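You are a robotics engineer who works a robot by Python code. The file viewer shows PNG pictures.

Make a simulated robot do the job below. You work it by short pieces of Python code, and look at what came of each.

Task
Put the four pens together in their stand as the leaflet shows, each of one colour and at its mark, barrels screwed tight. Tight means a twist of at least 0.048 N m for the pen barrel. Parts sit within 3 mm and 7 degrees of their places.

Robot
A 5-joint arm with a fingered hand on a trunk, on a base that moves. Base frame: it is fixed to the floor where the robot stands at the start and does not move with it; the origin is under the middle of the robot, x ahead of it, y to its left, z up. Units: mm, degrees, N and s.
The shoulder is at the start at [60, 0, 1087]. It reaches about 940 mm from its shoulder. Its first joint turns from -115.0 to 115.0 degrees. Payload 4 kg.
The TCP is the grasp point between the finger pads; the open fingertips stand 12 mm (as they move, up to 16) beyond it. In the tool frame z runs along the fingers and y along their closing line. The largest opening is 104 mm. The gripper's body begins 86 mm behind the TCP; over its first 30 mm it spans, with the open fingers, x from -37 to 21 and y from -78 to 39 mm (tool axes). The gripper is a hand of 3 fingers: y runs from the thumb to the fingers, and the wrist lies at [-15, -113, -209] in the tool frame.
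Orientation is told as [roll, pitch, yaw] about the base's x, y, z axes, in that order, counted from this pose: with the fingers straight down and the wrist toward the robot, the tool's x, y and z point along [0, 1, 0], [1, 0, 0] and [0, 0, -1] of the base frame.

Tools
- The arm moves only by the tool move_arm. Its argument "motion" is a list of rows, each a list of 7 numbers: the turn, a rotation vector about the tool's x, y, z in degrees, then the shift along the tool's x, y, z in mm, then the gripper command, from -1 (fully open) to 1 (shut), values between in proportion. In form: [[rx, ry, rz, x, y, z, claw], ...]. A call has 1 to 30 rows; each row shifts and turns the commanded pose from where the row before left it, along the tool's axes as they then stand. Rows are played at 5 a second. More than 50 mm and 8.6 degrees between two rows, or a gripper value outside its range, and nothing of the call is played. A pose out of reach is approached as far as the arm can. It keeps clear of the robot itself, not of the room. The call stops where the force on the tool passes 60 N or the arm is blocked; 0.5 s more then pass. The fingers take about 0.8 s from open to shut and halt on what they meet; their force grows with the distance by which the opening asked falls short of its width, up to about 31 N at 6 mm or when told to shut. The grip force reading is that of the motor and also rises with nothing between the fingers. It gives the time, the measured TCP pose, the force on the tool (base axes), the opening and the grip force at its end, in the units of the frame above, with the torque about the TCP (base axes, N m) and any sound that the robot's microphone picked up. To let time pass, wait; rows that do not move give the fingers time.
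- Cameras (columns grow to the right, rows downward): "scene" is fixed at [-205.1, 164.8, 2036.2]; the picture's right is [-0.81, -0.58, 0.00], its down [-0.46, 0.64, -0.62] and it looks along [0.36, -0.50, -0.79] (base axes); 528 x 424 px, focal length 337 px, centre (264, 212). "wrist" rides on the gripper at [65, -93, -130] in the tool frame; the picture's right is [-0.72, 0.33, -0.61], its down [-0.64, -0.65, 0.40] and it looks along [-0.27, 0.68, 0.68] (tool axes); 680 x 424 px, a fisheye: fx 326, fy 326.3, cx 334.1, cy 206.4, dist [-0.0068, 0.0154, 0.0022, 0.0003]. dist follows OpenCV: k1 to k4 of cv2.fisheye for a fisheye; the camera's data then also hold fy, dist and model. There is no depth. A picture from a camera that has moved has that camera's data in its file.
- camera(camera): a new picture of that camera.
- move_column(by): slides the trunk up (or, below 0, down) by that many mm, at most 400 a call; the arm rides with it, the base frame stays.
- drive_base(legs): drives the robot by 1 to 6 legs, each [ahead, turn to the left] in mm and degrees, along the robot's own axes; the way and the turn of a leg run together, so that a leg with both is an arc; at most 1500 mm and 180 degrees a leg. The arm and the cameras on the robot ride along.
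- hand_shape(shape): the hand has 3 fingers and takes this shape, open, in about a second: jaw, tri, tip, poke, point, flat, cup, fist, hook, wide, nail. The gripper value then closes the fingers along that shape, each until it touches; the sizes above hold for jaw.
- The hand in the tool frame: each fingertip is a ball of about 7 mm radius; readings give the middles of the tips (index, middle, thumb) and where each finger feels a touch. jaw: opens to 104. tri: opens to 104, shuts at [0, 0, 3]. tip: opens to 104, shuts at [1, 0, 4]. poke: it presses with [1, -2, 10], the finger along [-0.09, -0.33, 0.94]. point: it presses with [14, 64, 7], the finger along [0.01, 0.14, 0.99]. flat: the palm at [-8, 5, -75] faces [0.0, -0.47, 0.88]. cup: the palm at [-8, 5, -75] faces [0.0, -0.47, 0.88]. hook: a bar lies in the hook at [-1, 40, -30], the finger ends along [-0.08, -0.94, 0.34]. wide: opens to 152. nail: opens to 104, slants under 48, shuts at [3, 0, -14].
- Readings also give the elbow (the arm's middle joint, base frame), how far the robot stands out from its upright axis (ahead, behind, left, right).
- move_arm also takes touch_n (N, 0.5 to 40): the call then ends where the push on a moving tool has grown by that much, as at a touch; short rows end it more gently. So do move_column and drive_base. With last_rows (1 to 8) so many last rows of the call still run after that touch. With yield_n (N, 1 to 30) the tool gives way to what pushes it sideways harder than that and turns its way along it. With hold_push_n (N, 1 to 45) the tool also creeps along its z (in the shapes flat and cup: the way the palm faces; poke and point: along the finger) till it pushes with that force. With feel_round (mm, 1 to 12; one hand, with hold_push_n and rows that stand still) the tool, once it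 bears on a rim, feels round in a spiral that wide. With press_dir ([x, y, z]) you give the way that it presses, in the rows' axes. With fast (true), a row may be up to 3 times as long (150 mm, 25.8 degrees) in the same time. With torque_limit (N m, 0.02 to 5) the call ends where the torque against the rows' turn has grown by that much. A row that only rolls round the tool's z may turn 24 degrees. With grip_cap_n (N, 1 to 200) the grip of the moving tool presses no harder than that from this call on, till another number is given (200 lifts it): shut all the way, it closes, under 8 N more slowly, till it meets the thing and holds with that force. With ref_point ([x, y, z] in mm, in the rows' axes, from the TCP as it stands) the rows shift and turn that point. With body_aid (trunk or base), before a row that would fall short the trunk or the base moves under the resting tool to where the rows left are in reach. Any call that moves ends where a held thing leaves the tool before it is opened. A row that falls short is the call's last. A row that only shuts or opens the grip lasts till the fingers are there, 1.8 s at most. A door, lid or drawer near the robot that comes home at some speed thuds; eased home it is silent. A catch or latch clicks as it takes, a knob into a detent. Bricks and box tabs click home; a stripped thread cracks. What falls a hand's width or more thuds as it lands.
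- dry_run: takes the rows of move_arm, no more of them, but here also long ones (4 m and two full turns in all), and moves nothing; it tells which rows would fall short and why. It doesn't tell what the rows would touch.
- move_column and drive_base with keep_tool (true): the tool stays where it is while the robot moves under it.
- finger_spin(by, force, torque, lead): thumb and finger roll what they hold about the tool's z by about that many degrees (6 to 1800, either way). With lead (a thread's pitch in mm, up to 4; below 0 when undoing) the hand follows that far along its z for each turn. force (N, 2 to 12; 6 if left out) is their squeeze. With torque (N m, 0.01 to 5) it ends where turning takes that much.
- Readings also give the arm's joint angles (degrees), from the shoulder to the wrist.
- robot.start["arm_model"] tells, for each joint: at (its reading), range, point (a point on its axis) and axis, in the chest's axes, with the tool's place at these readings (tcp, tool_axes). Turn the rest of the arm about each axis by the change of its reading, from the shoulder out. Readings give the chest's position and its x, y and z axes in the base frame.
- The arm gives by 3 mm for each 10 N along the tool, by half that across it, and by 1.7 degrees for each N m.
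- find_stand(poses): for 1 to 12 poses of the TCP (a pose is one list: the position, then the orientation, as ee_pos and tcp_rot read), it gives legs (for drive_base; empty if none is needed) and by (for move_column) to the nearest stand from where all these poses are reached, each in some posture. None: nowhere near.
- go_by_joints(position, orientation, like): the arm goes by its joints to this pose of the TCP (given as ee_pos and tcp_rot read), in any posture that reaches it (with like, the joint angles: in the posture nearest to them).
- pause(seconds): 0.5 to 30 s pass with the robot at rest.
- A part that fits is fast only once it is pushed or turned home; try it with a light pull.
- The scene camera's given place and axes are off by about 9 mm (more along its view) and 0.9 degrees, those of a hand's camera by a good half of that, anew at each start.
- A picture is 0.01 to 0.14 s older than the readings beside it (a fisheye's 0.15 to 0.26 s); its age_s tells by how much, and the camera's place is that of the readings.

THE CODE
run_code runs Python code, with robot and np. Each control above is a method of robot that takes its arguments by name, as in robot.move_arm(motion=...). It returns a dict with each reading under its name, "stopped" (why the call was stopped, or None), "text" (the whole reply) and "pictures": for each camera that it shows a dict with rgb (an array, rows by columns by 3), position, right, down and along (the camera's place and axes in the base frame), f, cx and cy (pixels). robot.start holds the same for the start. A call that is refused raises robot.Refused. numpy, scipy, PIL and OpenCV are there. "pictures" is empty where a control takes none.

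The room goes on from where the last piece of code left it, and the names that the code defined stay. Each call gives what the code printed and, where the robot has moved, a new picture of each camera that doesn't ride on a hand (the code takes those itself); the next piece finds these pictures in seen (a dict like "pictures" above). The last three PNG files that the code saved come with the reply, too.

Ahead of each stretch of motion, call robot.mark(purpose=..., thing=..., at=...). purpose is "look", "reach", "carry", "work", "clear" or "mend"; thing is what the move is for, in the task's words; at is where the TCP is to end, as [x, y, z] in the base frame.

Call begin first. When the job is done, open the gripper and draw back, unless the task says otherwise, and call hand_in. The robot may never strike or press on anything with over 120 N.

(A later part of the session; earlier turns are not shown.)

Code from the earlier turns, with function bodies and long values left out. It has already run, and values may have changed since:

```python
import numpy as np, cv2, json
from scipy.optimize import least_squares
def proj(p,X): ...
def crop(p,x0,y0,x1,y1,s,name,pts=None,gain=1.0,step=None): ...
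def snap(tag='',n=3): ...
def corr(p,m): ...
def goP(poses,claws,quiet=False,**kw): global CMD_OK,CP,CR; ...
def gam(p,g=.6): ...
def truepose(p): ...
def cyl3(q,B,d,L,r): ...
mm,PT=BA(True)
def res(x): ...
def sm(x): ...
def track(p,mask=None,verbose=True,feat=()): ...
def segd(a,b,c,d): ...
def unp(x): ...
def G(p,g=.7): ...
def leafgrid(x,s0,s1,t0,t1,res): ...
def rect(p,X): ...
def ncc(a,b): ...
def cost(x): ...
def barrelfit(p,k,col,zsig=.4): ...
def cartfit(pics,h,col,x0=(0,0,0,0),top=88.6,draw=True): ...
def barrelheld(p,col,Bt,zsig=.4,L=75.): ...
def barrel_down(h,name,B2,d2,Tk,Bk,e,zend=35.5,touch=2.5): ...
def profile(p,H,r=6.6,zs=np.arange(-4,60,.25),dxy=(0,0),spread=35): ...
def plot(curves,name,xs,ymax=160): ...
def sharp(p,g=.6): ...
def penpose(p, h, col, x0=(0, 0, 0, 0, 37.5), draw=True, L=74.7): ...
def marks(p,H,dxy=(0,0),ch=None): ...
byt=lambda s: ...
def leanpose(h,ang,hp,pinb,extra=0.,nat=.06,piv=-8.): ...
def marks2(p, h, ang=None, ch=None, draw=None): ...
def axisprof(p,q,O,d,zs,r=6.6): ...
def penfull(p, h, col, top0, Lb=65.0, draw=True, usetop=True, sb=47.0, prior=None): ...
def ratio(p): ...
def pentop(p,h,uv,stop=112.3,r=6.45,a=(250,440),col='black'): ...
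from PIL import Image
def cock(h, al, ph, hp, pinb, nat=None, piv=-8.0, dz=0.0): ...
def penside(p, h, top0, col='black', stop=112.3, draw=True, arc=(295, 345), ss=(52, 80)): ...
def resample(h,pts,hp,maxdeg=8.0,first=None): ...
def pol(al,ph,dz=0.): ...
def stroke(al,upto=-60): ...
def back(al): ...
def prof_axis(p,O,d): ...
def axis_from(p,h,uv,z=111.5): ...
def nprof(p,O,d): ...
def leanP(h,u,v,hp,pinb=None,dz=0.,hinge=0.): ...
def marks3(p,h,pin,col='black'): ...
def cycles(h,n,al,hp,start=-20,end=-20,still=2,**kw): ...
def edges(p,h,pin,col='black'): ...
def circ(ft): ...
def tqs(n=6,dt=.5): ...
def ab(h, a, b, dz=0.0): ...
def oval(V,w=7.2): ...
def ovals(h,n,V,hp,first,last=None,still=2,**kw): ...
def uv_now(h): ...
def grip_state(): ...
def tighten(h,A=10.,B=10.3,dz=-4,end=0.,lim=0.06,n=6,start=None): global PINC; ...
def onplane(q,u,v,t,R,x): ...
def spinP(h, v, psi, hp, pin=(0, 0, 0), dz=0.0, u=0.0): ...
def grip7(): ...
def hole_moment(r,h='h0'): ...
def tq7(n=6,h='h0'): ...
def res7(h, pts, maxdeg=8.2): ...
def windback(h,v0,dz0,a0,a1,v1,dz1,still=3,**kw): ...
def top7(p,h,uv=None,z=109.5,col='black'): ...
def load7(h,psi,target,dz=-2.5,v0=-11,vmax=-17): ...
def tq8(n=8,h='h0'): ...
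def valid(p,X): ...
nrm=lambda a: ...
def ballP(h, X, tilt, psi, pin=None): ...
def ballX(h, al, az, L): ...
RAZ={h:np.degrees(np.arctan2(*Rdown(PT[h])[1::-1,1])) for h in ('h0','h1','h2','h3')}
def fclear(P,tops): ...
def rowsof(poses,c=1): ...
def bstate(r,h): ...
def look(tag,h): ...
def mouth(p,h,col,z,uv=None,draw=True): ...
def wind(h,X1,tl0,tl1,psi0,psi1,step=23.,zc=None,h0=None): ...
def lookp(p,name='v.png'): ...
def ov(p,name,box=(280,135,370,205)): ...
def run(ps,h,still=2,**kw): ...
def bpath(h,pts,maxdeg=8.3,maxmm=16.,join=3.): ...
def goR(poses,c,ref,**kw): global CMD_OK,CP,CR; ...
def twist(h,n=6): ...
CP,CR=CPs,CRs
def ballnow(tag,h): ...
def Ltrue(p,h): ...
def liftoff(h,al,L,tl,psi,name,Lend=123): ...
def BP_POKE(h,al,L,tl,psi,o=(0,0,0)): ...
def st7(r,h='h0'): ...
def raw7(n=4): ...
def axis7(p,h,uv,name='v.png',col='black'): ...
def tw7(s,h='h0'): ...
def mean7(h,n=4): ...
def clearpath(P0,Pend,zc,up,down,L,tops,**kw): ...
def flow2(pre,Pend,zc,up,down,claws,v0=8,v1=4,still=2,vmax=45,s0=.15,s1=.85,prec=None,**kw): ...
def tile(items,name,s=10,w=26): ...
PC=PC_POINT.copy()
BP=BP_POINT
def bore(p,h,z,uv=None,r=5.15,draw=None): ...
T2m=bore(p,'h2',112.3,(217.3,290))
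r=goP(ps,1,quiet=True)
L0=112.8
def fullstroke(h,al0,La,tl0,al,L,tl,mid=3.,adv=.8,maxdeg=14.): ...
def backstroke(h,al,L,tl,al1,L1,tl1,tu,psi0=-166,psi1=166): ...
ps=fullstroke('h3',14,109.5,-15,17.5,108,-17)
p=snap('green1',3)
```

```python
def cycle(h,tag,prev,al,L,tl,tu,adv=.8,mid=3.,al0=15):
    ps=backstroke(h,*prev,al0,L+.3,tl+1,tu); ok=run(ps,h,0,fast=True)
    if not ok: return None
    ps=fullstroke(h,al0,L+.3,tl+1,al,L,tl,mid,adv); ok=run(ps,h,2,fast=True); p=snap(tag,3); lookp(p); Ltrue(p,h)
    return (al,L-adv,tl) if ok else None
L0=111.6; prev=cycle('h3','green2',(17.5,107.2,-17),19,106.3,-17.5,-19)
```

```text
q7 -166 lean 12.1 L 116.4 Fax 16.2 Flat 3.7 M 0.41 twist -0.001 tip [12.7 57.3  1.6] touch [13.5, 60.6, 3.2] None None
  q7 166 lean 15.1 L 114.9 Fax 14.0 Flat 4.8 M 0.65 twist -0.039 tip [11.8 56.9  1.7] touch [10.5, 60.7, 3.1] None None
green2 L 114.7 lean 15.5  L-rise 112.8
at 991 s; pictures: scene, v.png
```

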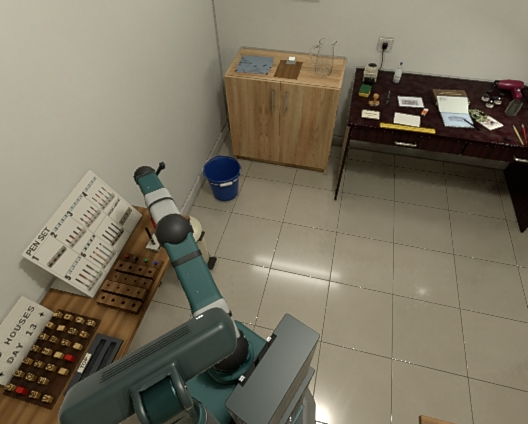

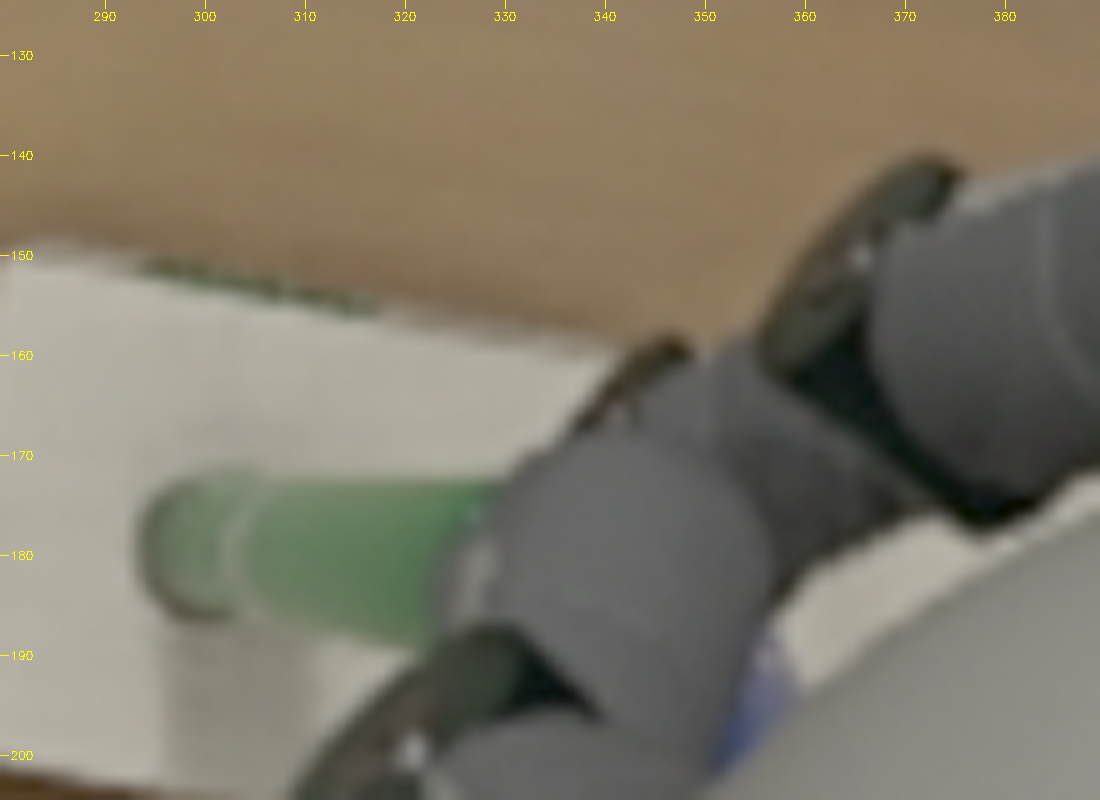

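```python
def Ltrue(p,h):
    track(p,verbose=False); t,R=truepose(p); v=t+R@np.array(p['st']['fingertips'][0])-PT[h]+[0,0,8]; d=v/np.linalg.norm(v); al=np.arccos(d[2]); w=(t+R@np.array(p['st']['touch'][0])-PT[h]+[0,0,8])@d-8
    print(p['tag'],'lean %.1f  ball-rise %.1f touch-rise %.1f'%(np.degrees(al),np.linalg.norm(v)-8-7*np.sin(al),w-7*np.sin(al)))
L0=111.; prev=cycle('h3','green3',prev,20,105.6,-18,-19)
if prev: L0=110.4; prev=cycle('h3','green4',prev,21,105,-18.5,-19,adv=.5)
for t in ('greenlean','green1','green2'): Ltrue(byt(t),'h3')
for t in ('blacklean','blackspin1','blackspin2'): Ltrue(byt(t),'h0')
for t in ('redlean3','redspin4','redspin5','redspin6','redspin7','redlean8','redspin8','redspin9'): Ltrue(byt(t),'h1')
```

```text
q7 -166 lean 11.0 L 116.9 Fax 12.2 Flat 2.7 M 0.36 twist -0.010 tip [12.8 54.6  1.8] touch [12.1, 59.5, 2.6] None None
  q7 166 lean 16.0 L 115.6 Fax 14.8 Flat 5.4 M 0.68 twist -0.035 tip [11.5 57.9  2.1] touch [10.0, 59.9, 3.7] None None
green3 lean 16.0  ball-rise 112.0 touch-rise 109.5
  q7 -166 lean 11.1 L 115.8 Fax 15.1 Flat 4.5 M 0.61 twist 0.016 tip [12.8 54.4  2.8] touch [12.9, 59.4, 4.0] None None
  q7 166 lean 16.0 L 114.6 Fax 13.3 Flat 6.2 M 0.80 twist -0.010 tip [12.4 55.   2. ] touch [9.6, 59.8, 2.3] None None
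green4 lean 16.5  ball-rise 112.4 touch-rise 109.1
greenlean lean 13.6  ball-rise 114.0 touch-rise 111.0
green1 lean 14.6  ball-rise 112.1 touch-rise 110.3
green2 lean 15.5  ball-rise 112.8 touch-rise 109.3
blacklean lean 11.1  ball-rise 111.2 touch-rise 107.4
blackspin1 lean 9.3  ball-rise 111.3 touch-rise 108.5
blackspin2 lean 8.4  ball-rise 111.8 touch-rise 108.1
redlean3 lean 12.2  ball-rise 113.1 touch-rise 110.4
redspin4 lean 13.0  ball-rise 113.2 touch-rise 109.6
redspin5 lean 17.5  ball-rise 112.2 touch-rise 110.1
redspin6 lean 16.7  ball-rise 111.1 touch-rise 108.5
redspin7 lean 17.6  ball-rise 110.3 touch-rise 108.1
redlean8 lean 13.7  ball-rise 111.0 touch-rise 108.7
redspin8 lean 15.6  ball-rise 111.0 touch-rise 109.2
redspin9 lean 17.4  ball-rise 110.5 touch-rise 107.4
at 1012 s; pictures: scene, v.png
```

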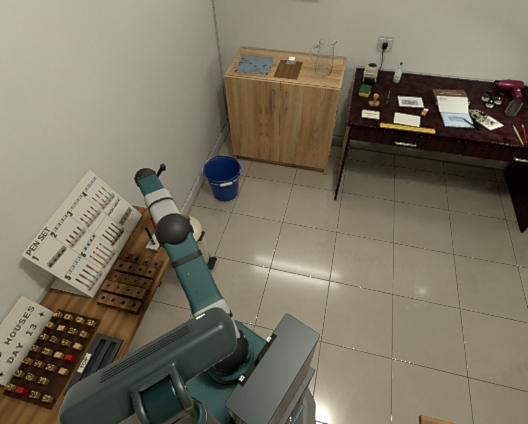

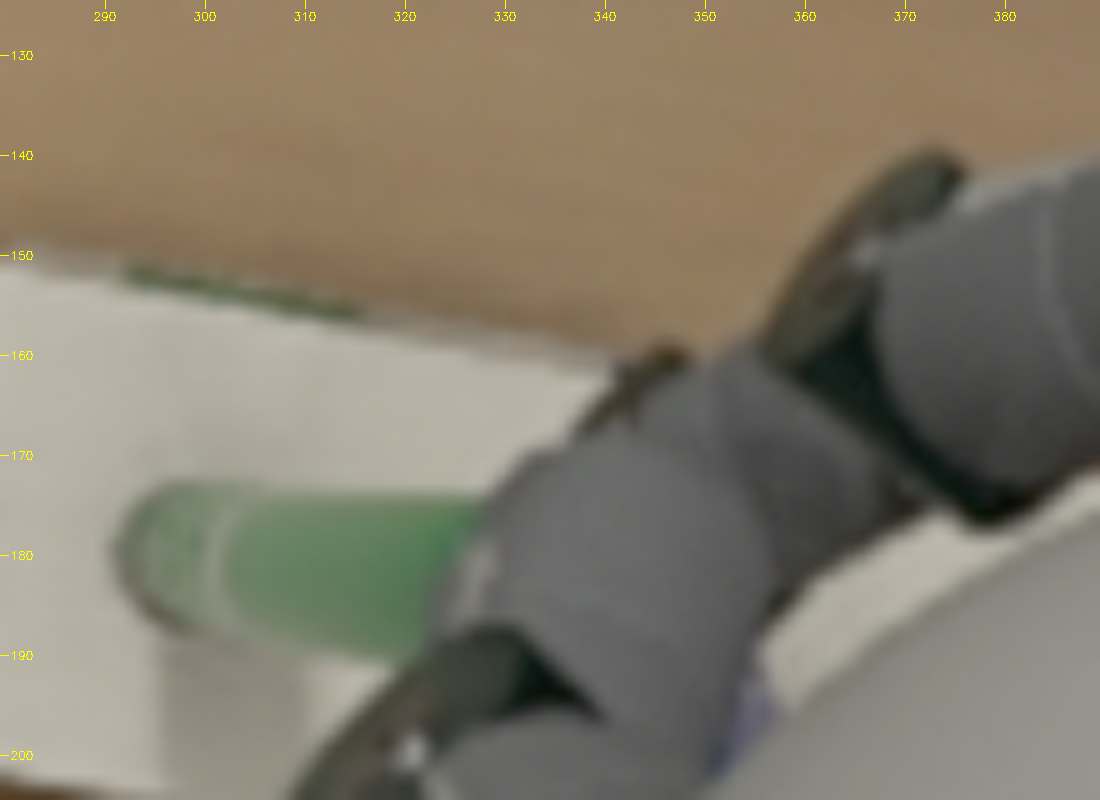

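```python
HP_PTS=np.array([[13.3,63,0,8],[12,58,-30,9],[10,52,-60,10],[8,48,-90,12],[18,31,-27,9],[20,0,-45,12],[15,-30,-70,18],[-10,-7,-57,9],[-10,20,-40,10],[-5,-20,-100,45],[65,-93,-130,32],[-15,-113,-209,55]],float)
def handclear(P,tops=None):
    X=P[0]+HP_PTS[:,:3]@P[1].T; best=999
    for h in ('h0','h1','h2','h3'):
        dr=np.maximum(np.linalg.norm(X[:,:2]-PT[h][:2],axis=1)-7,0); dz=np.maximum(X[:,2]-(PT[h][2]+(tops or 112.5)),0); best=min(best,(np.hypot(dr,dz)-HP_PTS[:,3]).min())
    return best,(X[:,2]-HP_PTS[:,3]).min()
def fakepic(P):
    q=dict(byt('redout')); q.pop('dp',None); q['tp']=P; return corr(q,mm)
f=np.radians(RAZ['h3']); er=np.array([np.cos(f),np.sin(f),0]); el=np.array([-np.sin(f),np.cos(f),0])
im=gam(byt('redout'),.6).copy()
for k,(a,b,z,tl,psi) in enumerate([(-65,-45,58,-80,0),(-85,-30,58,-80,0),(-65,-45,62,-75,-20),(-70,-40,70,-80,25)]):
    X=PT['h3']+a*er+b*el+[0,0,z]; P=ballP('h3',X,tl,psi,np.zeros(3)); q=fakepic(P)
    print(k,ballP.q.round(0),round(ballP.err,2),'clear',np.round(handclear(P)),'cam z',round(q['position'][2]),[(round(float(np.linalg.norm(PT[h]+[0,0,40]-q['position']))),proj(q,PT[h]+[0,0,40]).round().tolist()) for h in ('h0','h1','h2','h3')])
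    for h in ('h0','h1','h2','h3'): cv2.line(im,tuple(int(v) for v in proj(q,PT[h]+[0,0,5])),tuple(int(v) for v in proj(q,PT[h]+[0,0,55])),[(255,0,0),(0,255,0),(0,0,255),(255,255,0)][k],2)
Image.fromarray(cv2.resize(im,None,fx=2,fy=2)).save('v.png')
```

```text
0 [ 33.  50. 110. -60.   0.] 0.0 clear [ 25. 884.] cam z 918 [(139, [31.0, 111.0]), (160, [124.0, 155.0]), (192, [189.0, 185.0]), (230, [235.0, 205.0])]
1 [ 31.  48. 114. -62.   0.] 0.0 clear [ 28. 885.] cam z 920 [(152, [82.0, 133.0]), (178, [160.0, 170.0]), (212, [215.0, 195.0]), (252, [254.0, 212.0])]
2 [ 34.  48. 110. -53.  20.] 0.0 clear [ 41. 907.] cam z 956 [(152, [0.0, 260.0]), (168, [99.0, 245.0]), (196, [173.0, 233.0]), (232, [226.0, 225.0])]
3 [ 31.  47. 111. -58. -25.] 0.0 clear [ 11. 870.] cam z 907 [(146, [128.0, 20.0]), (168, [180.0, 101.0]), (200, [219.0, 158.0]), (238, [247.0, 197.0])]
at 1012 s; pictures: v.png
```

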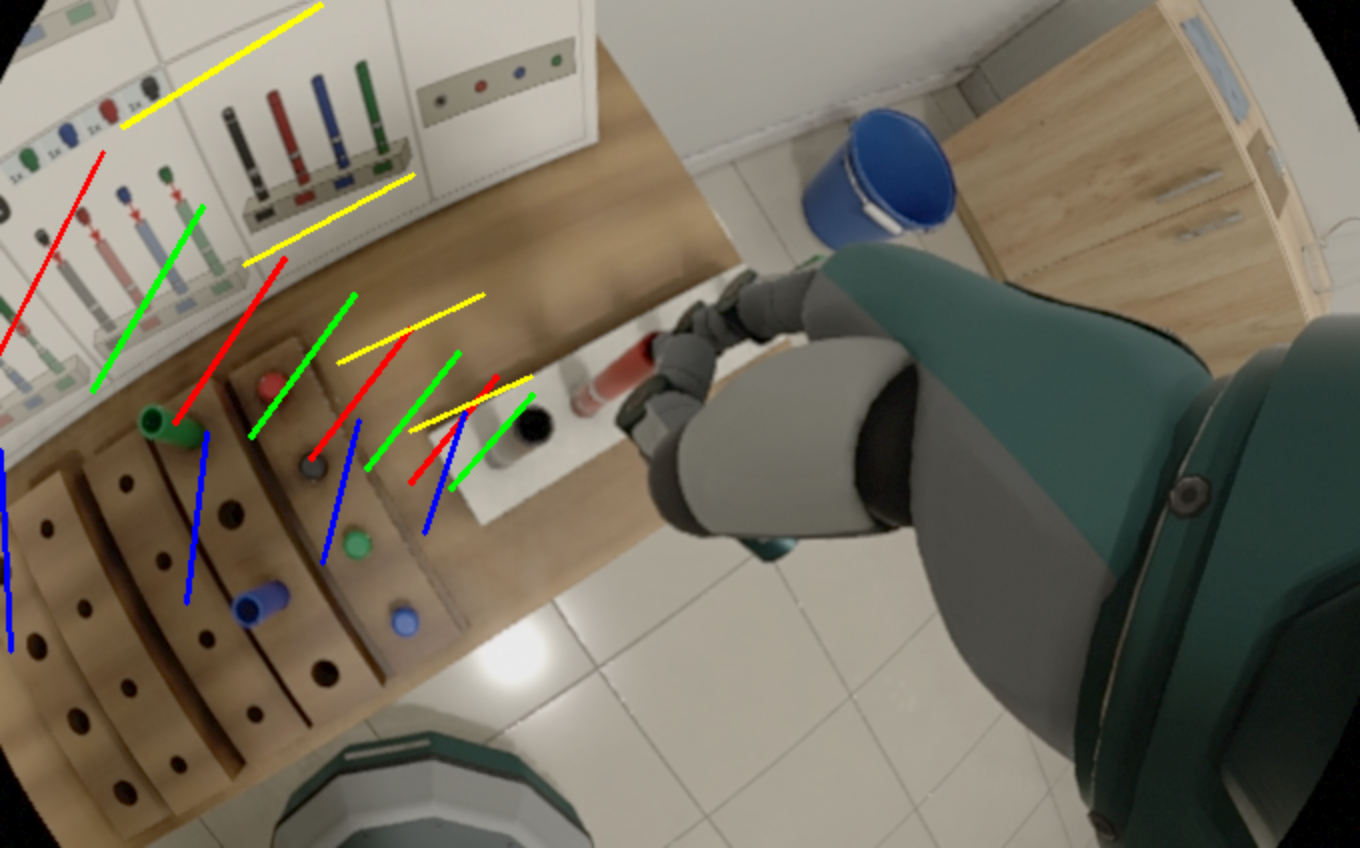

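```python
L0=111.8; OFF=np.array([0,-.6,0])
def liftoff(h,al,L,tl,psi,name,Lend=124,tu=None):
    tu=tl if tu is None else tu
    ps=bpath(h,[(al,L,tl,psi),(6,L0-3.2,(tl+tu)/2,psi),(0,L0-2,tu,psi)],maxmm=16.); ps+=[ps[-1]]*3+[BP(h,0,x,tu,psi) for x in (L0,L0+2.5,L0+6,Lend)]
    robot.mark(purpose='clear',thing=name,at=[float(v) for v in ps[-1][0]]); r=goP(ps,1,quiet=True); bstate(r,h)
liftoff('h3',21,104.5,-18.5,-166,'green pen barrel',tu=-19)
XL=PT['h3']-72*er-40*el+[0,0,55]; PL=ballP('h3',XL,-84,0,np.zeros(3)); BL=PL[0]+PL[1]@PC
def lookpath(X0,tl0,psi0,n=14):
    ps=[]
    for i in range(1,n+1):
        s=i/n; X=X0+(BL-X0)*sm(np.clip(s/.6,0,1))*[1,1,0]; X[2]=X0[2]+10*np.sin(np.pi*min(1,s/.5))+(BL[2]-X0[2])*sm(np.clip((s-.4)/.6,0,1))
        ps.append(ballP('h3',X,tl0+(-84-tl0)*sm(np.clip((s-.25)/.75,0,1)),psi0*(1-sm(np.clip(s/.9,0,1)))))
    return ps
ps=lookpath(CP+CR@PC,-19,-166); print(np.round([np.linalg.norm(x[:3]) for x in rowsof(ps)]),np.round([np.linalg.norm(x[3:6]) for x in rowsof(ps)]),[round(handclear(P)[0]) for P in ps]); print(robot.dry_run(motion=rowsof(ps))['text'][:200])
```

```text
q7 166 lean 1.1 L 122.3 Fax 0.2 Flat 0.7 M 0.09 twist 0.005 tip [13.1 64.2 -1.1] touch None None None
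[ 3.  8. 12. 15. 18. 19. 20. 20. 19. 17. 14.  9.  5.  2.] [ 5.  8. 13. 18. 23. 27. 29. 25. 23. 20. 16. 11.  7.  3.] [8, 11, 14, 17, 20, 23, 25, 27, 27, 26, 26, 26, 26, 26]
every row is in reach
fingertips at the last pose, as now bent (base frame): [[672.0, -351.0, 931.0], [583.0, -323.0, 916.0], [639.0, -324.0, 923.0]]
at 1015 s; pictures: scene
```

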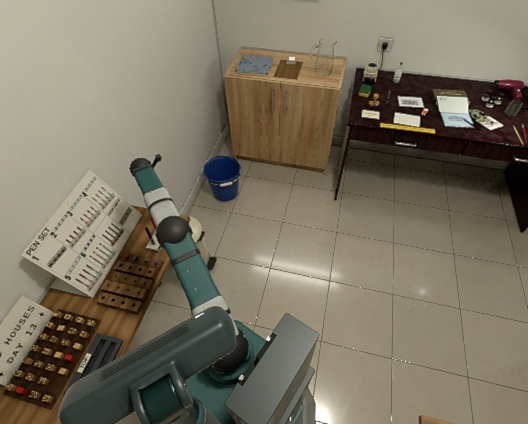

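```python
robot.mark(purpose='look',thing='pen barrels',at=[float(v) for v in PL[0]])
r=goP(ps+[ps[-1]]*3,1,fast=True); p=snap('side1',12)
crop(gam(p,.7),20,40,320,270,4,'v.png')
```

```text
t 1018.9 pos [627.3, -338.5, 884.2] rot [0.1, -48.1, -32.3] F [0.5, 0.4, -0.9] T [-0.02, 0.02, 0.02] w 0.3 ff 0.0 stop None
at 1019 s; pictures: scene, v.png
```

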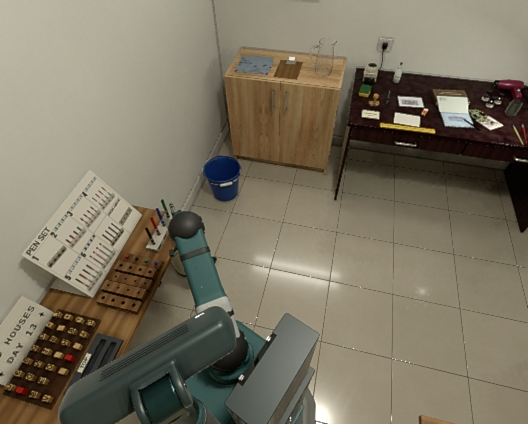

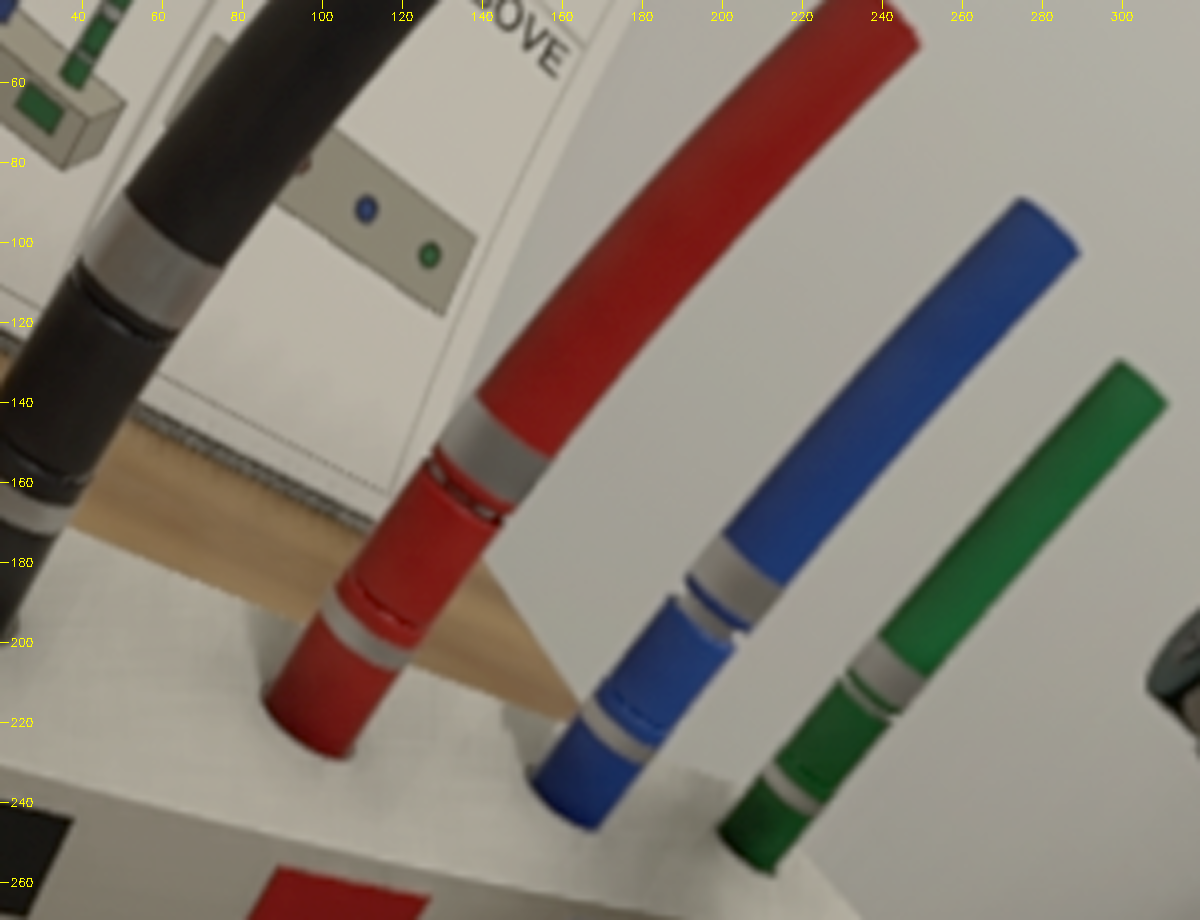

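```python
from scipy.ndimage import map_coordinates, gaussian_filter1d
def surf(p,O,d,zs,angs,r=6.55,flat=False):
    q=corr(p,mm); v=q['position']-O; v=v-(v@d)*d; v/=np.linalg.norm(v); w=np.cross(d,v)
    if flat: X=O+zs[:,None,None]*d+angs[None,:,None]*w
    else: X=O+zs[:,None,None]*d+r*(np.cos(angs)[None,:,None]*v+np.sin(angs)[None,:,None]*w)
    uv=proj(q,X.reshape(-1,3)); im=p['rgb'].astype(float)
    return np.stack([map_coordinates(im[:,:,c],[uv[:,1],uv[:,0]],order=3,mode='nearest') for c in range(3)],-1).reshape(len(zs),len(angs),3)
def sideaxis(p,h):
    O=PT[h].copy(); d=np.array([0,0,1.]); q=corr(p,mm)
    for it in range(3):
        xs=np.arange(-11,11,.1); zs=np.array([3,6,9,22,25,28,31,50,55,60,65,70.]); A=surf(p,O,d,zs,xs,flat=True); g=np.linalg.norm(np.gradient(A,axis=1),axis=2)
        l=xs[np.argmax(g*((xs>-9.5)&(xs<-4)),1)]; rr=xs[np.argmax(g*((xs>4)&(xs<9.5)),1)]; c=(l+rr)/2
        f=least_squares(lambda x:x[0]+x[1]*zs-c,[0,0],loss='cauchy',f_scale=.2); v=q['position']-O; v[2]=0; v/=np.linalg.norm(v); w=np.cross([0,0,1.],v); O=O+f.x[0]*w; d=d+f.x[1]*w; d/=np.linalg.norm(d)
    return O,d,np.median((rr-l)[7:])/2
def gaps(p,hs=('h0','h1','h2','h3'),name='v.png'):
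    ims=[];out={}
    for h in hs:
        O,d,rad=sideaxis(p,h); zs=np.arange(-2,56,.05); a=surf(p,O,d,zs,np.radians(np.arange(-40,41,8.))).mean(1)
        ch={'h0':a.mean(1),'h1':a[:,1]+a[:,2]-.6*a[:,0],'h2':a[:,0]+.5*a[:,1]-.6*a[:,2],'h3':a[:,0]+a[:,2]-.6*a[:,1]}[h]; g=np.gradient(gaussian_filter1d(ch,4))
        def pk(f,z0,z1): k=np.where((zs>=z0)&(zs<=z1))[0]; i=k[np.argmax(f[k])]; m=slice(i-12,i+13); wgt=np.maximum(f[m]-.4*f[i],0); return (zs[m]*wgt).sum()/wgt.sum()
        c0=pk(g,9,15); c1=pk(-g,c0+1,c0+5); bt=pk(-g,40,50); bl=pk(g,bt-8.5,bt-5.5)
        out[h]=bt-(c0+c1)/2; print(h,'r %.2f cap band %.2f..%.2f barrel band %.2f..%.2f  top-cap %.2f low-cap %.2f'%(rad,c0,c1,bl,bt,out[h],bl-(c0+c1)/2),'lean',d[:2].round(3))
        A=surf(p,O+d*((c0+c1)/2-14),d,np.arange(52,8,-.05),np.arange(-8,8,.05),flat=True); ims.append((255*np.clip(A/255,0,1)**.6).astype(np.uint8))
    Image.fromarray(np.hstack(ims)).save(name); return out
track(p); G1=gaps(p)
```

```text
track dp [ 1.13  0.44  0.63  0.07  0.03 -0.06] {'back': 37, 'front': 88}
h0 r 6.60 cap band 13.32..16.50 barrel band 37.63..44.78  top-cap 29.87 low-cap 22.72 lean [-0.  0.]
h1 r 6.50 cap band 13.81..17.05 barrel band 39.37..46.53  top-cap 31.09 low-cap 23.94 lean [0.   0.01]
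h2 r 6.50 cap band 13.49..16.75 barrel band 40.85..48.09  top-cap 32.97 low-cap 25.72 lean [0. 0.]
h3 r 6.45 cap band 13.86..17.21 barrel band 39.62..46.90  top-cap 31.36 low-cap 24.09 lean [0. 0.]
at 1019 s; pictures: v.png
```

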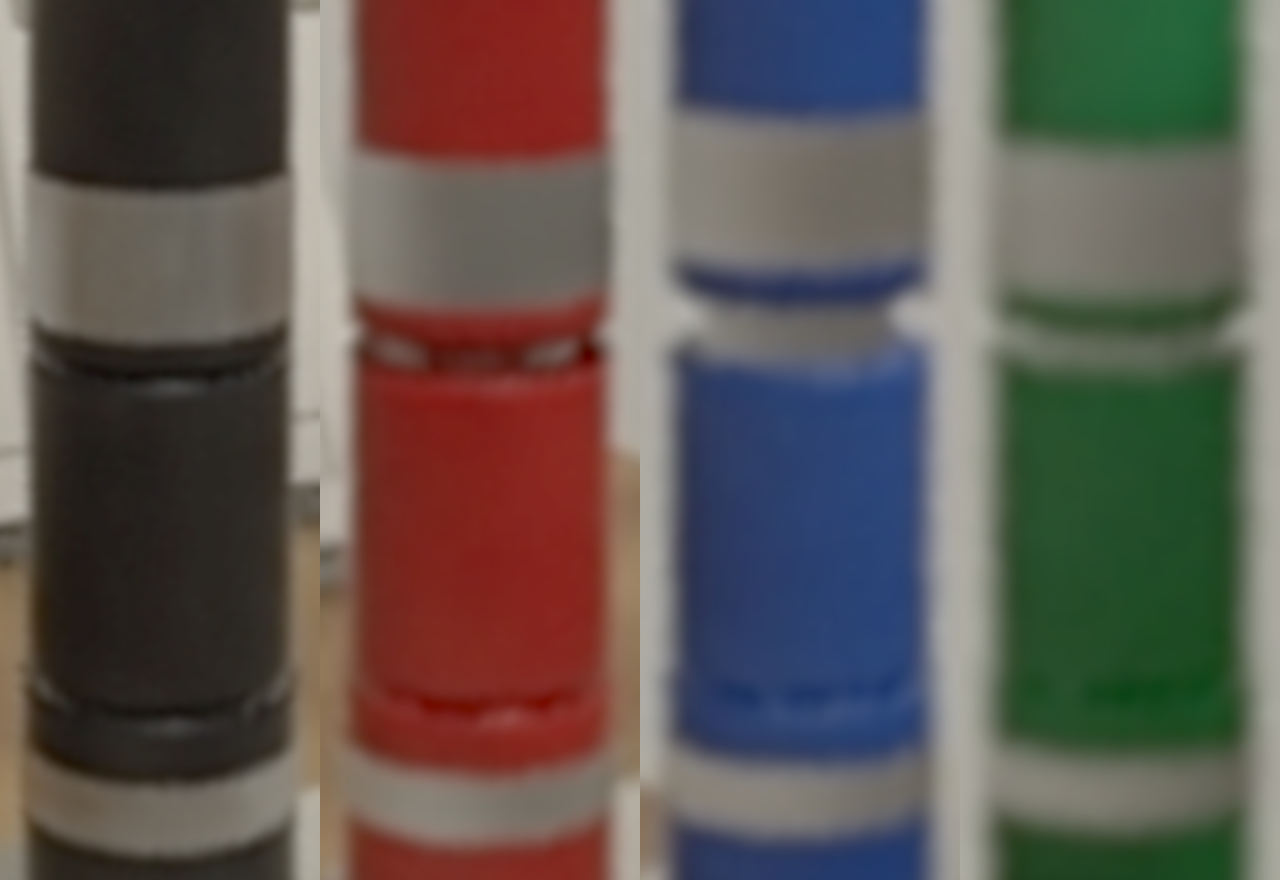

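```python
H=PT['h2']; X1=T2m+[0,0,14]; X0=CP+CR@PC; n=13; ps=[]
for i in range(1,n+1):
    s=i/n; X=X0+(X1-X0)*sm(np.clip((s-.25)/.65,0,1))*[1,1,0]; X[2]=X0[2]+(X1[2]-X0[2])*sm(np.clip(s/.45,0,1))+10*np.sin(np.pi*s)
    ps.append(ballP('h2',X,-84+70*sm(np.clip(s/.8,0,1)),166*sm(np.clip((s-.08)/.92,0,1))))
print(np.round([np.linalg.norm(x[:3]) for x in rowsof(ps)]),[round(handclear(P)[0]) for P in ps]); print(robot.dry_run(motion=rowsof(ps))['text'][:100])
assert min(handclear(P)[0] for P in ps)>5 and max(np.linalg.norm(x[:3]) for x in rowsof(ps))<25
robot.mark(purpose='reach',thing='blue pen barrel',at=[float(v) for v in ps[-1][0]])
r=goP(ps+[ps[-1]]*3,1,fast=True,quiet=True); bstate(r,'h2'); p,e=ballnow('bluehover','h2')
```

```text
[ 0.  7. 12. 16. 20. 23. 24. 24. 22. 19. 15.  9.  3.] [26, 26, 27, 29, 30, 28, 27, 22, 16, 12, 10, 8, 6]
every row is in reach
fingertips at the last pose, as now bent (base frame): [[693.0, -293.0, 955.0]
  q7 -166 lean 0.3 L 127.1 Fax 0.0 Flat 0.0 M 0.02 twist 0.019 tip [13.8 62.9  0.3] touch None None None
track dp [ 0.31  0.58 -1.02  0.01 -0.   -0.02] {'back': 28, 'front': 98, 'left': 7}
ball true [  0.26   1.74 125.82] finger [13.8, 62.9, 0.3] cmd [ -0.21  -0.49 126.3 ]
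at 1022 s; pictures: scene, v.png
```

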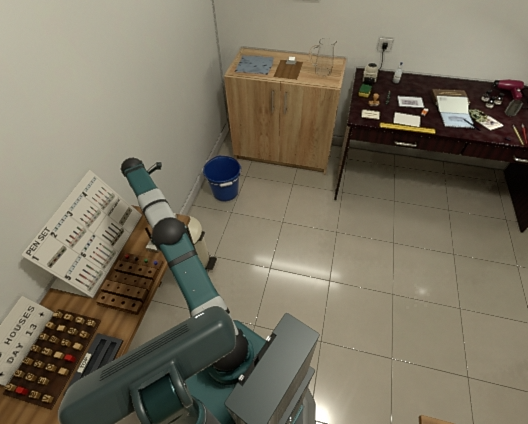

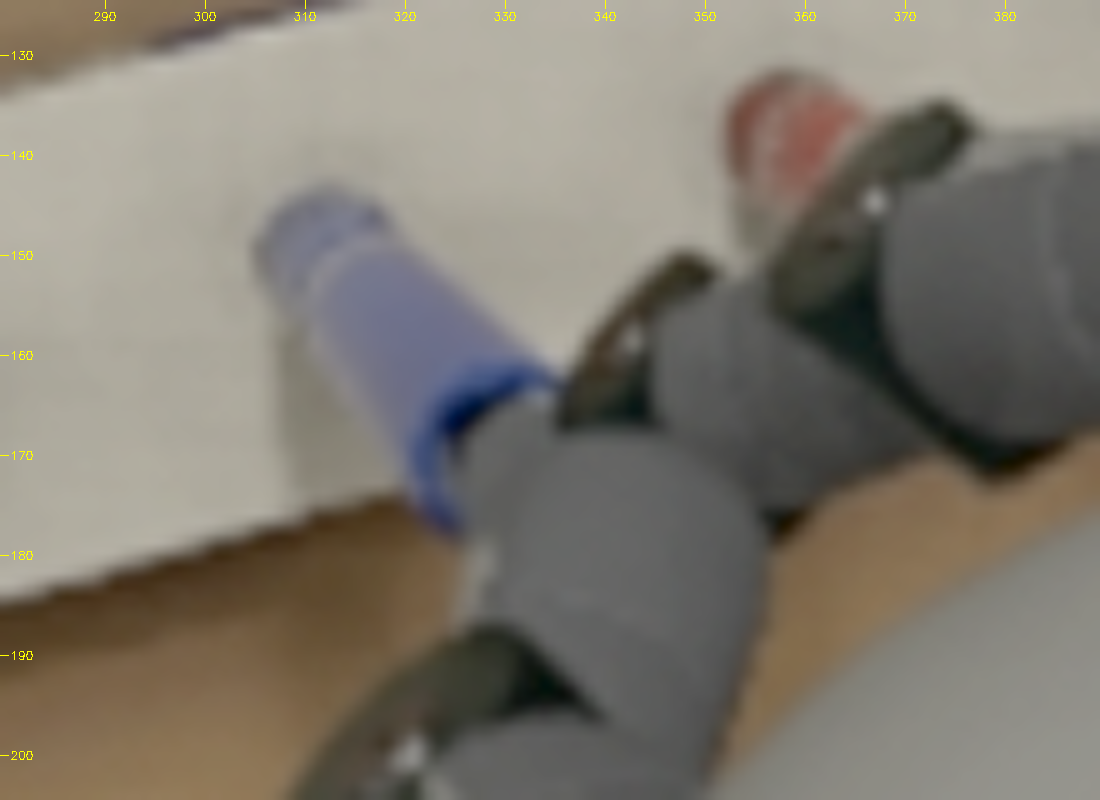

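```python
def enter(h,top,m,e,tu,al=14.,tl=-15.):
    global OFF,L0
    OFF=np.array([0,-.6,0.]); L0=top+.5; o=np.r_[np.array(m[:2])+[.3,.4]-.85*np.array(e[:2]),0]-OFF
    ps=[BP(h,0,top+dz,tu,166,o) for dz in (10,6.5,3.5,1.2,-.3)]
    ps+=[BP(h,a,top+dz,tu+(tl-tu)*k,166,o*(1-k)) for a,dz,k in ((1.5,-1.5,.1),(5,-2.4,.4),(9,-2.9,.7),(12.5,-3.1,.95),(al,-3.2,1))]; ps+=[ps[-1]]*2
    r=goP(ps,1,quiet=True); return bstate(r,h)
robot.mark(purpose='work',thing='blue pen barrel',at=[float(v) for v in BP('h2',18,107,-17,-166)[0]])
Fa,M=enter('h2',112.3,T2m-H,e,-14); p=snap('blue0',3); Ltrue(p,'h2'); lookp(p,'v2.png')
if Fa>6 and M<.8:
    ps=fullstroke('h2',14,109.1,-15,18.5,107.8,-17,adv=1.3); ok=run(ps,'h2',2,fast=True); p=snap('blue1',3); lookp(p); Ltrue(p,'h2')
```

```text
q7 -166 lean 12.1 L 116.1 Fax 11.9 Flat 3.8 M 0.57 twist 0.019 tip [12.8 60.2  1.5] touch [12.6, 62.9, 1.2] None None
blue0 lean 13.0  ball-rise 112.7 touch-rise 111.2
  q7 166 lean 14.8 L 114.4 Fax 14.6 Flat 4.4 M 0.59 twist -0.012 tip [12.6 57.9  2.3] touch [10.8, 61.7, 1.7] None None
blue1 lean 15.4  ball-rise 111.7 touch-rise 109.8
at 1031 s; pictures: scene, v2.png, v.png
```

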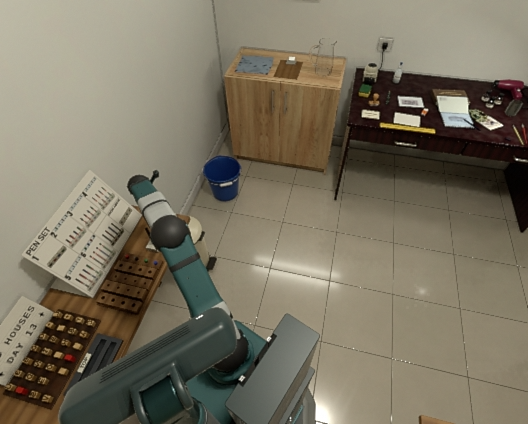

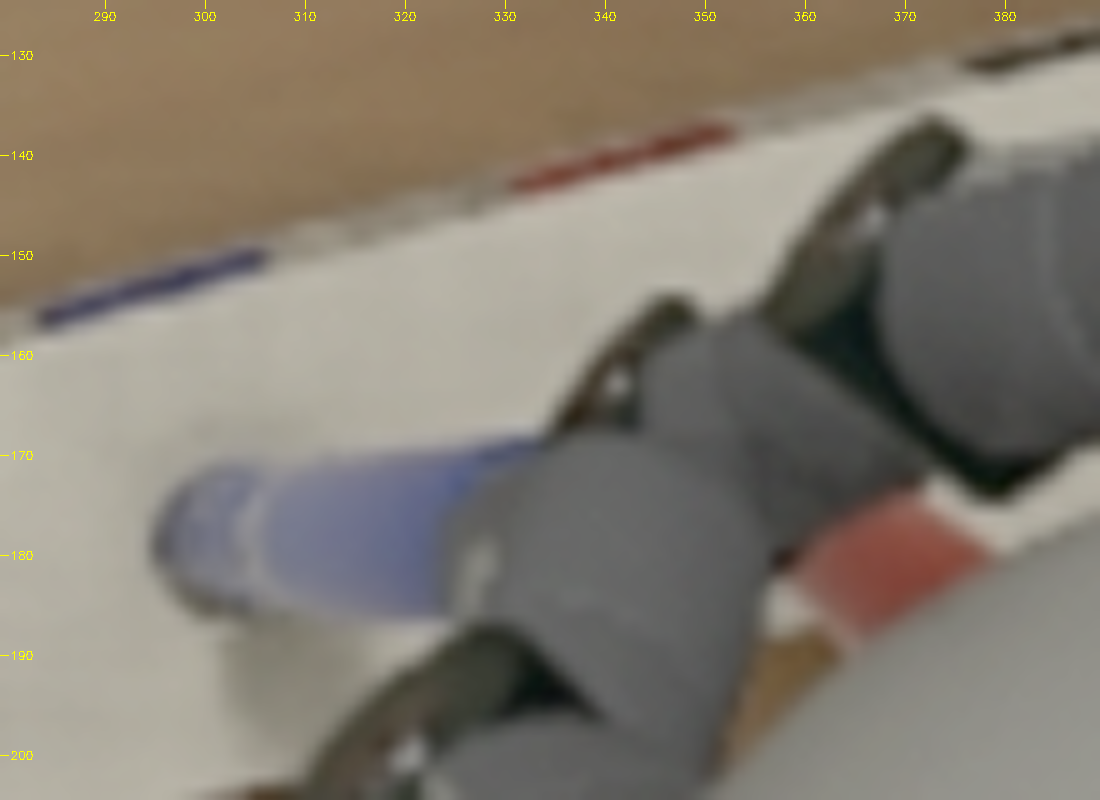

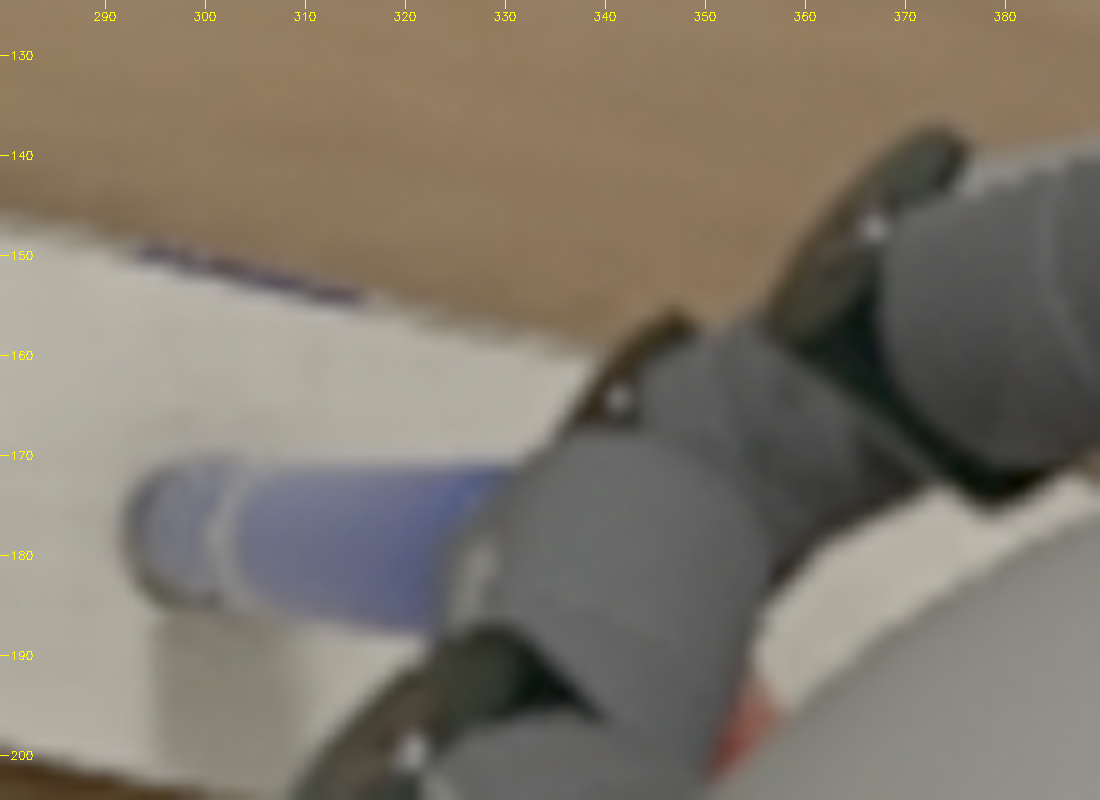

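```python
def rewind(h,prev,top,tu,tag,h2=None,top2=None,tu2=None):
    global OFF,L0,CP,CR
    al,L,tl=prev; OFF=np.array([0,-.6,0.]); L0=top+.5
    ps=bpath(h,[(al,L,tl,-166),(6,top-1.8,(tl+tu)/2,-166),(0,top-.5,tu,-166)],maxmm=26.); ps+=[ps[-1]]*2+[BP(h,0,top+dz,tu,-166) for dz in (1.5,4.5,9)]
    h2=h2 or h; top2=top2 or top; tu2=tu2 or tu; keep=(CP,CR); CP,CR=ps[-1]; X0=CP+CR@PC; X1=PT[h2]+[0,-1,top2+12.5]; n=16; w=np.ones(n); w[0]=w[-1]=.5; S=np.cumsum(w)/w.sum()
    for s in S:
        X=X0+(X1-X0)*sm(np.clip((s-.08)/.7,0,1)); X[2]=X1[2]+(3 if h2==h else 7)*np.sin(np.pi*s); ps.append(ballP(h2,X,tu+(tu2-tu)*s,-166+332*s))
    CP,CR=keep; ps+=[ps[-1]]*max(2,min(3,30-len(ps))); print(len(ps),'rows',max(np.linalg.norm(x[:3]) for x in rowsof(ps)).round(1))
    for k in range(0,len(ps),30): r=goP(ps[k:k+30],1,fast=True,quiet=True)
    bstate(r,h2); p,e=ballnow(tag,h2); q=corr(p,mm)
    crop(gam(p,.6),290,125,370,195,10,'v.png',pts=cyl3(q,PT[h2]+[0,-.5,top2],np.array([0,0,1.]),0,6.55)); return e
e=rewind('h2',(18.5,106.5,-17),111.,-14,'bluehover2')
```

```text
27 rows 23.1
  q7 -166 lean 0.7 L 122.8 Fax -0.3 Flat 0.1 M 0.02 twist -0.032 tip [13.6 62.8  0.6] touch None None None
track dp [-0.45  0.32 -1.49  0.02  0.02 -0.16] {'back': 27, 'front': 98, 'left': 6}
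ball true [ -0.84   0.03 121.05] finger [13.6, 62.8, 0.6] cmd [  0.   -1.  123.5]
at 1036 s; pictures: scene, v.png
```

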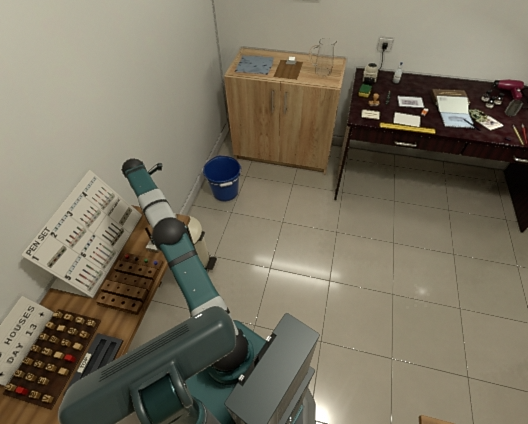

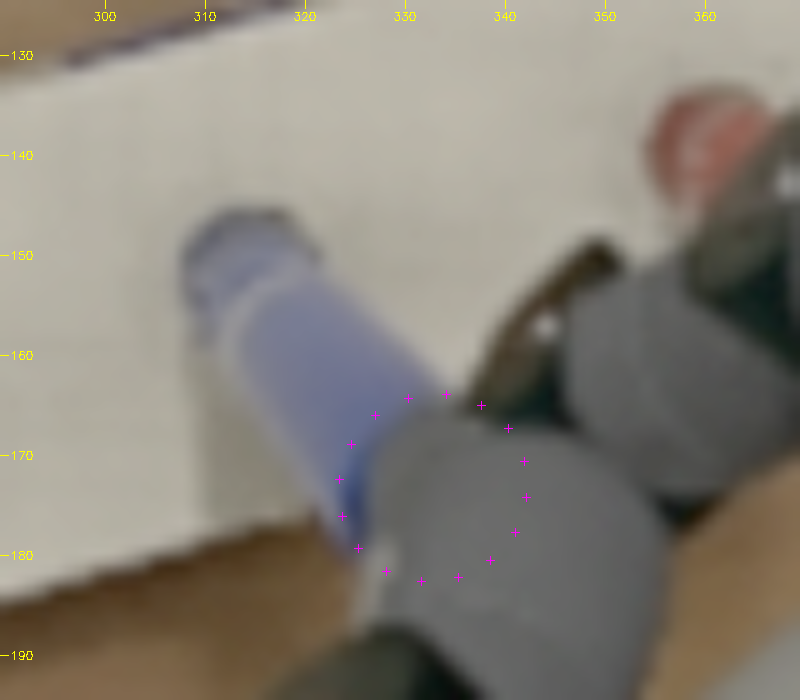

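```python
def work(h,top,e,tu,tag,al=19.,adv=1.2,m=(0,-.3),mid=3.,push=4.6,tl=-17.):
    Fa,M=enter(h,top,m,e,tu); p=snap(tag+'a',3); Ltrue(p,h); lookp(p,'v2.png')
    if Fa<6: return None
    if M>.85: al,tl,mid=14.,min(-13.,tu+4),2.
    ps=fullstroke(h,14,top-3.2,-15,al,top-push,tl,mid=mid,adv=adv); ok=run(ps,h,2,fast=True); p=snap(tag+'b',3); lookp(p); Ltrue(p,h)
    return (al,top-push-adv,tl) if ok else None
prev=work('h2',111.,e,-14,'blue2',al=20,m=(.3,0))
```

```text
q7 -166 lean 11.9 L 113.5 Fax 14.1 Flat 3.5 M 0.44 twist -0.030 tip [12.9 60.1  1.6] touch [12.5, 62.7, 1.7] None None
blue2a lean 12.6  ball-rise 111.4 touch-rise 109.6
  q7 166 lean 16.1 L 114.6 Fax 15.9 Flat 5.8 M 0.75 twist -0.032 tip [11.9 56.   2.4] touch [9.1, 60.6, 1.7] None None
blue2b lean 16.2  ball-rise 111.4 touch-rise 109.2
at 1045 s; pictures: scene, v2.png, v.png
```

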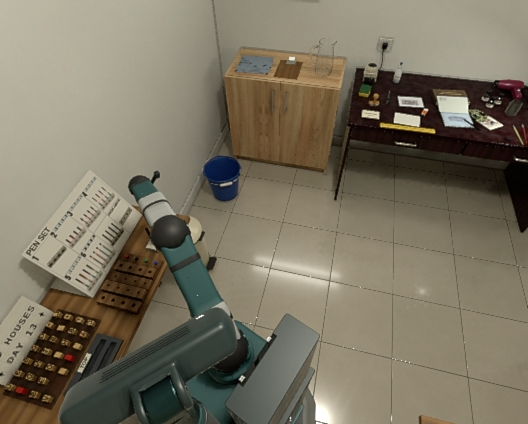

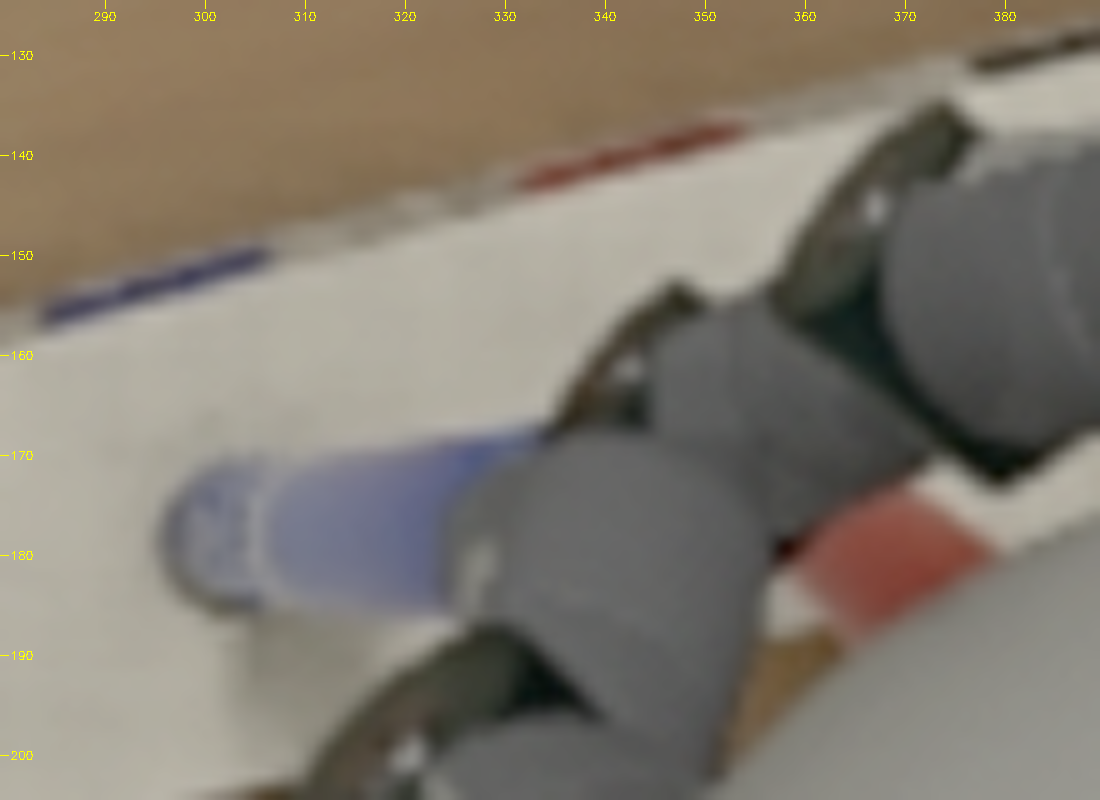

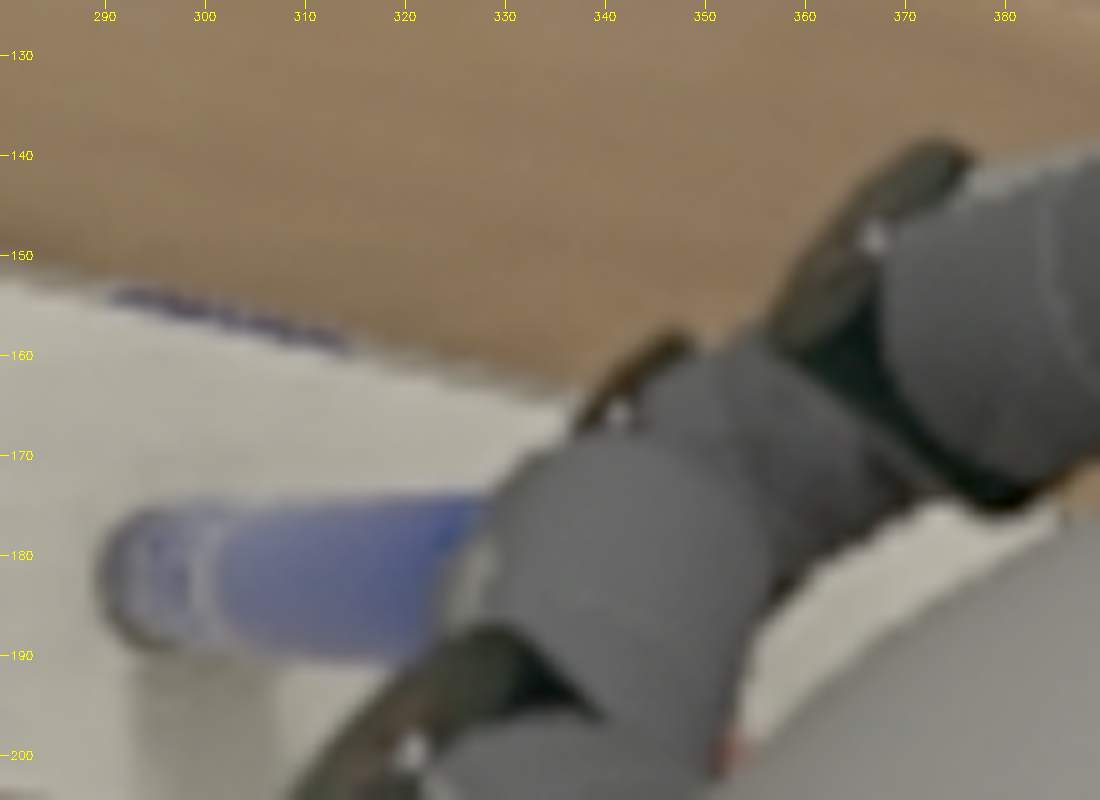

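```python
e=rewind('h2',prev,110.3,-14,'bluehover3'); Image.open('v.png').save('v3.png')
prev=work('h2',110.3,e,-14,'blue3',al=21,adv=.9,m=(.2,-.1),tl=-17.5)
```

```text
28 rows 23.1
  q7 -166 lean 1.0 L 121.9 Fax -0.2 Flat 0.1 M 0.04 twist 0.015 tip [14.  62.3  0.2] touch None None None
track dp [ 0.36  0.86 -1.39  0.02  0.   -0.02] {'back': 30, 'front': 97, 'left': 8}
ball true [  1.2    0.32 120.6 ] finger [14.0, 62.3, 0.2] cmd [  0.   -1.  122.8]
  q7 -166 lean 12.3 L 113.6 Fax 14.4 Flat 4.2 M 0.50 twist 0.034 tip [13.7 59.7  1.8] touch [12.7, 62.9, 1.6] None None
blue3a lean 12.5  ball-rise 111.0 touch-rise 109.1
  q7 166 lean 16.8 L 114.7 Fax 16.7 Flat 6.4 M 0.85 twist -0.045 tip [10.1 57.1  1.4] touch [8.8, 61.0, 1.1] None None
blue3b lean 17.4  ball-rise 111.0 touch-rise 108.9
at 1059 s; pictures: scene, v3.png, v2.png, v.png
```

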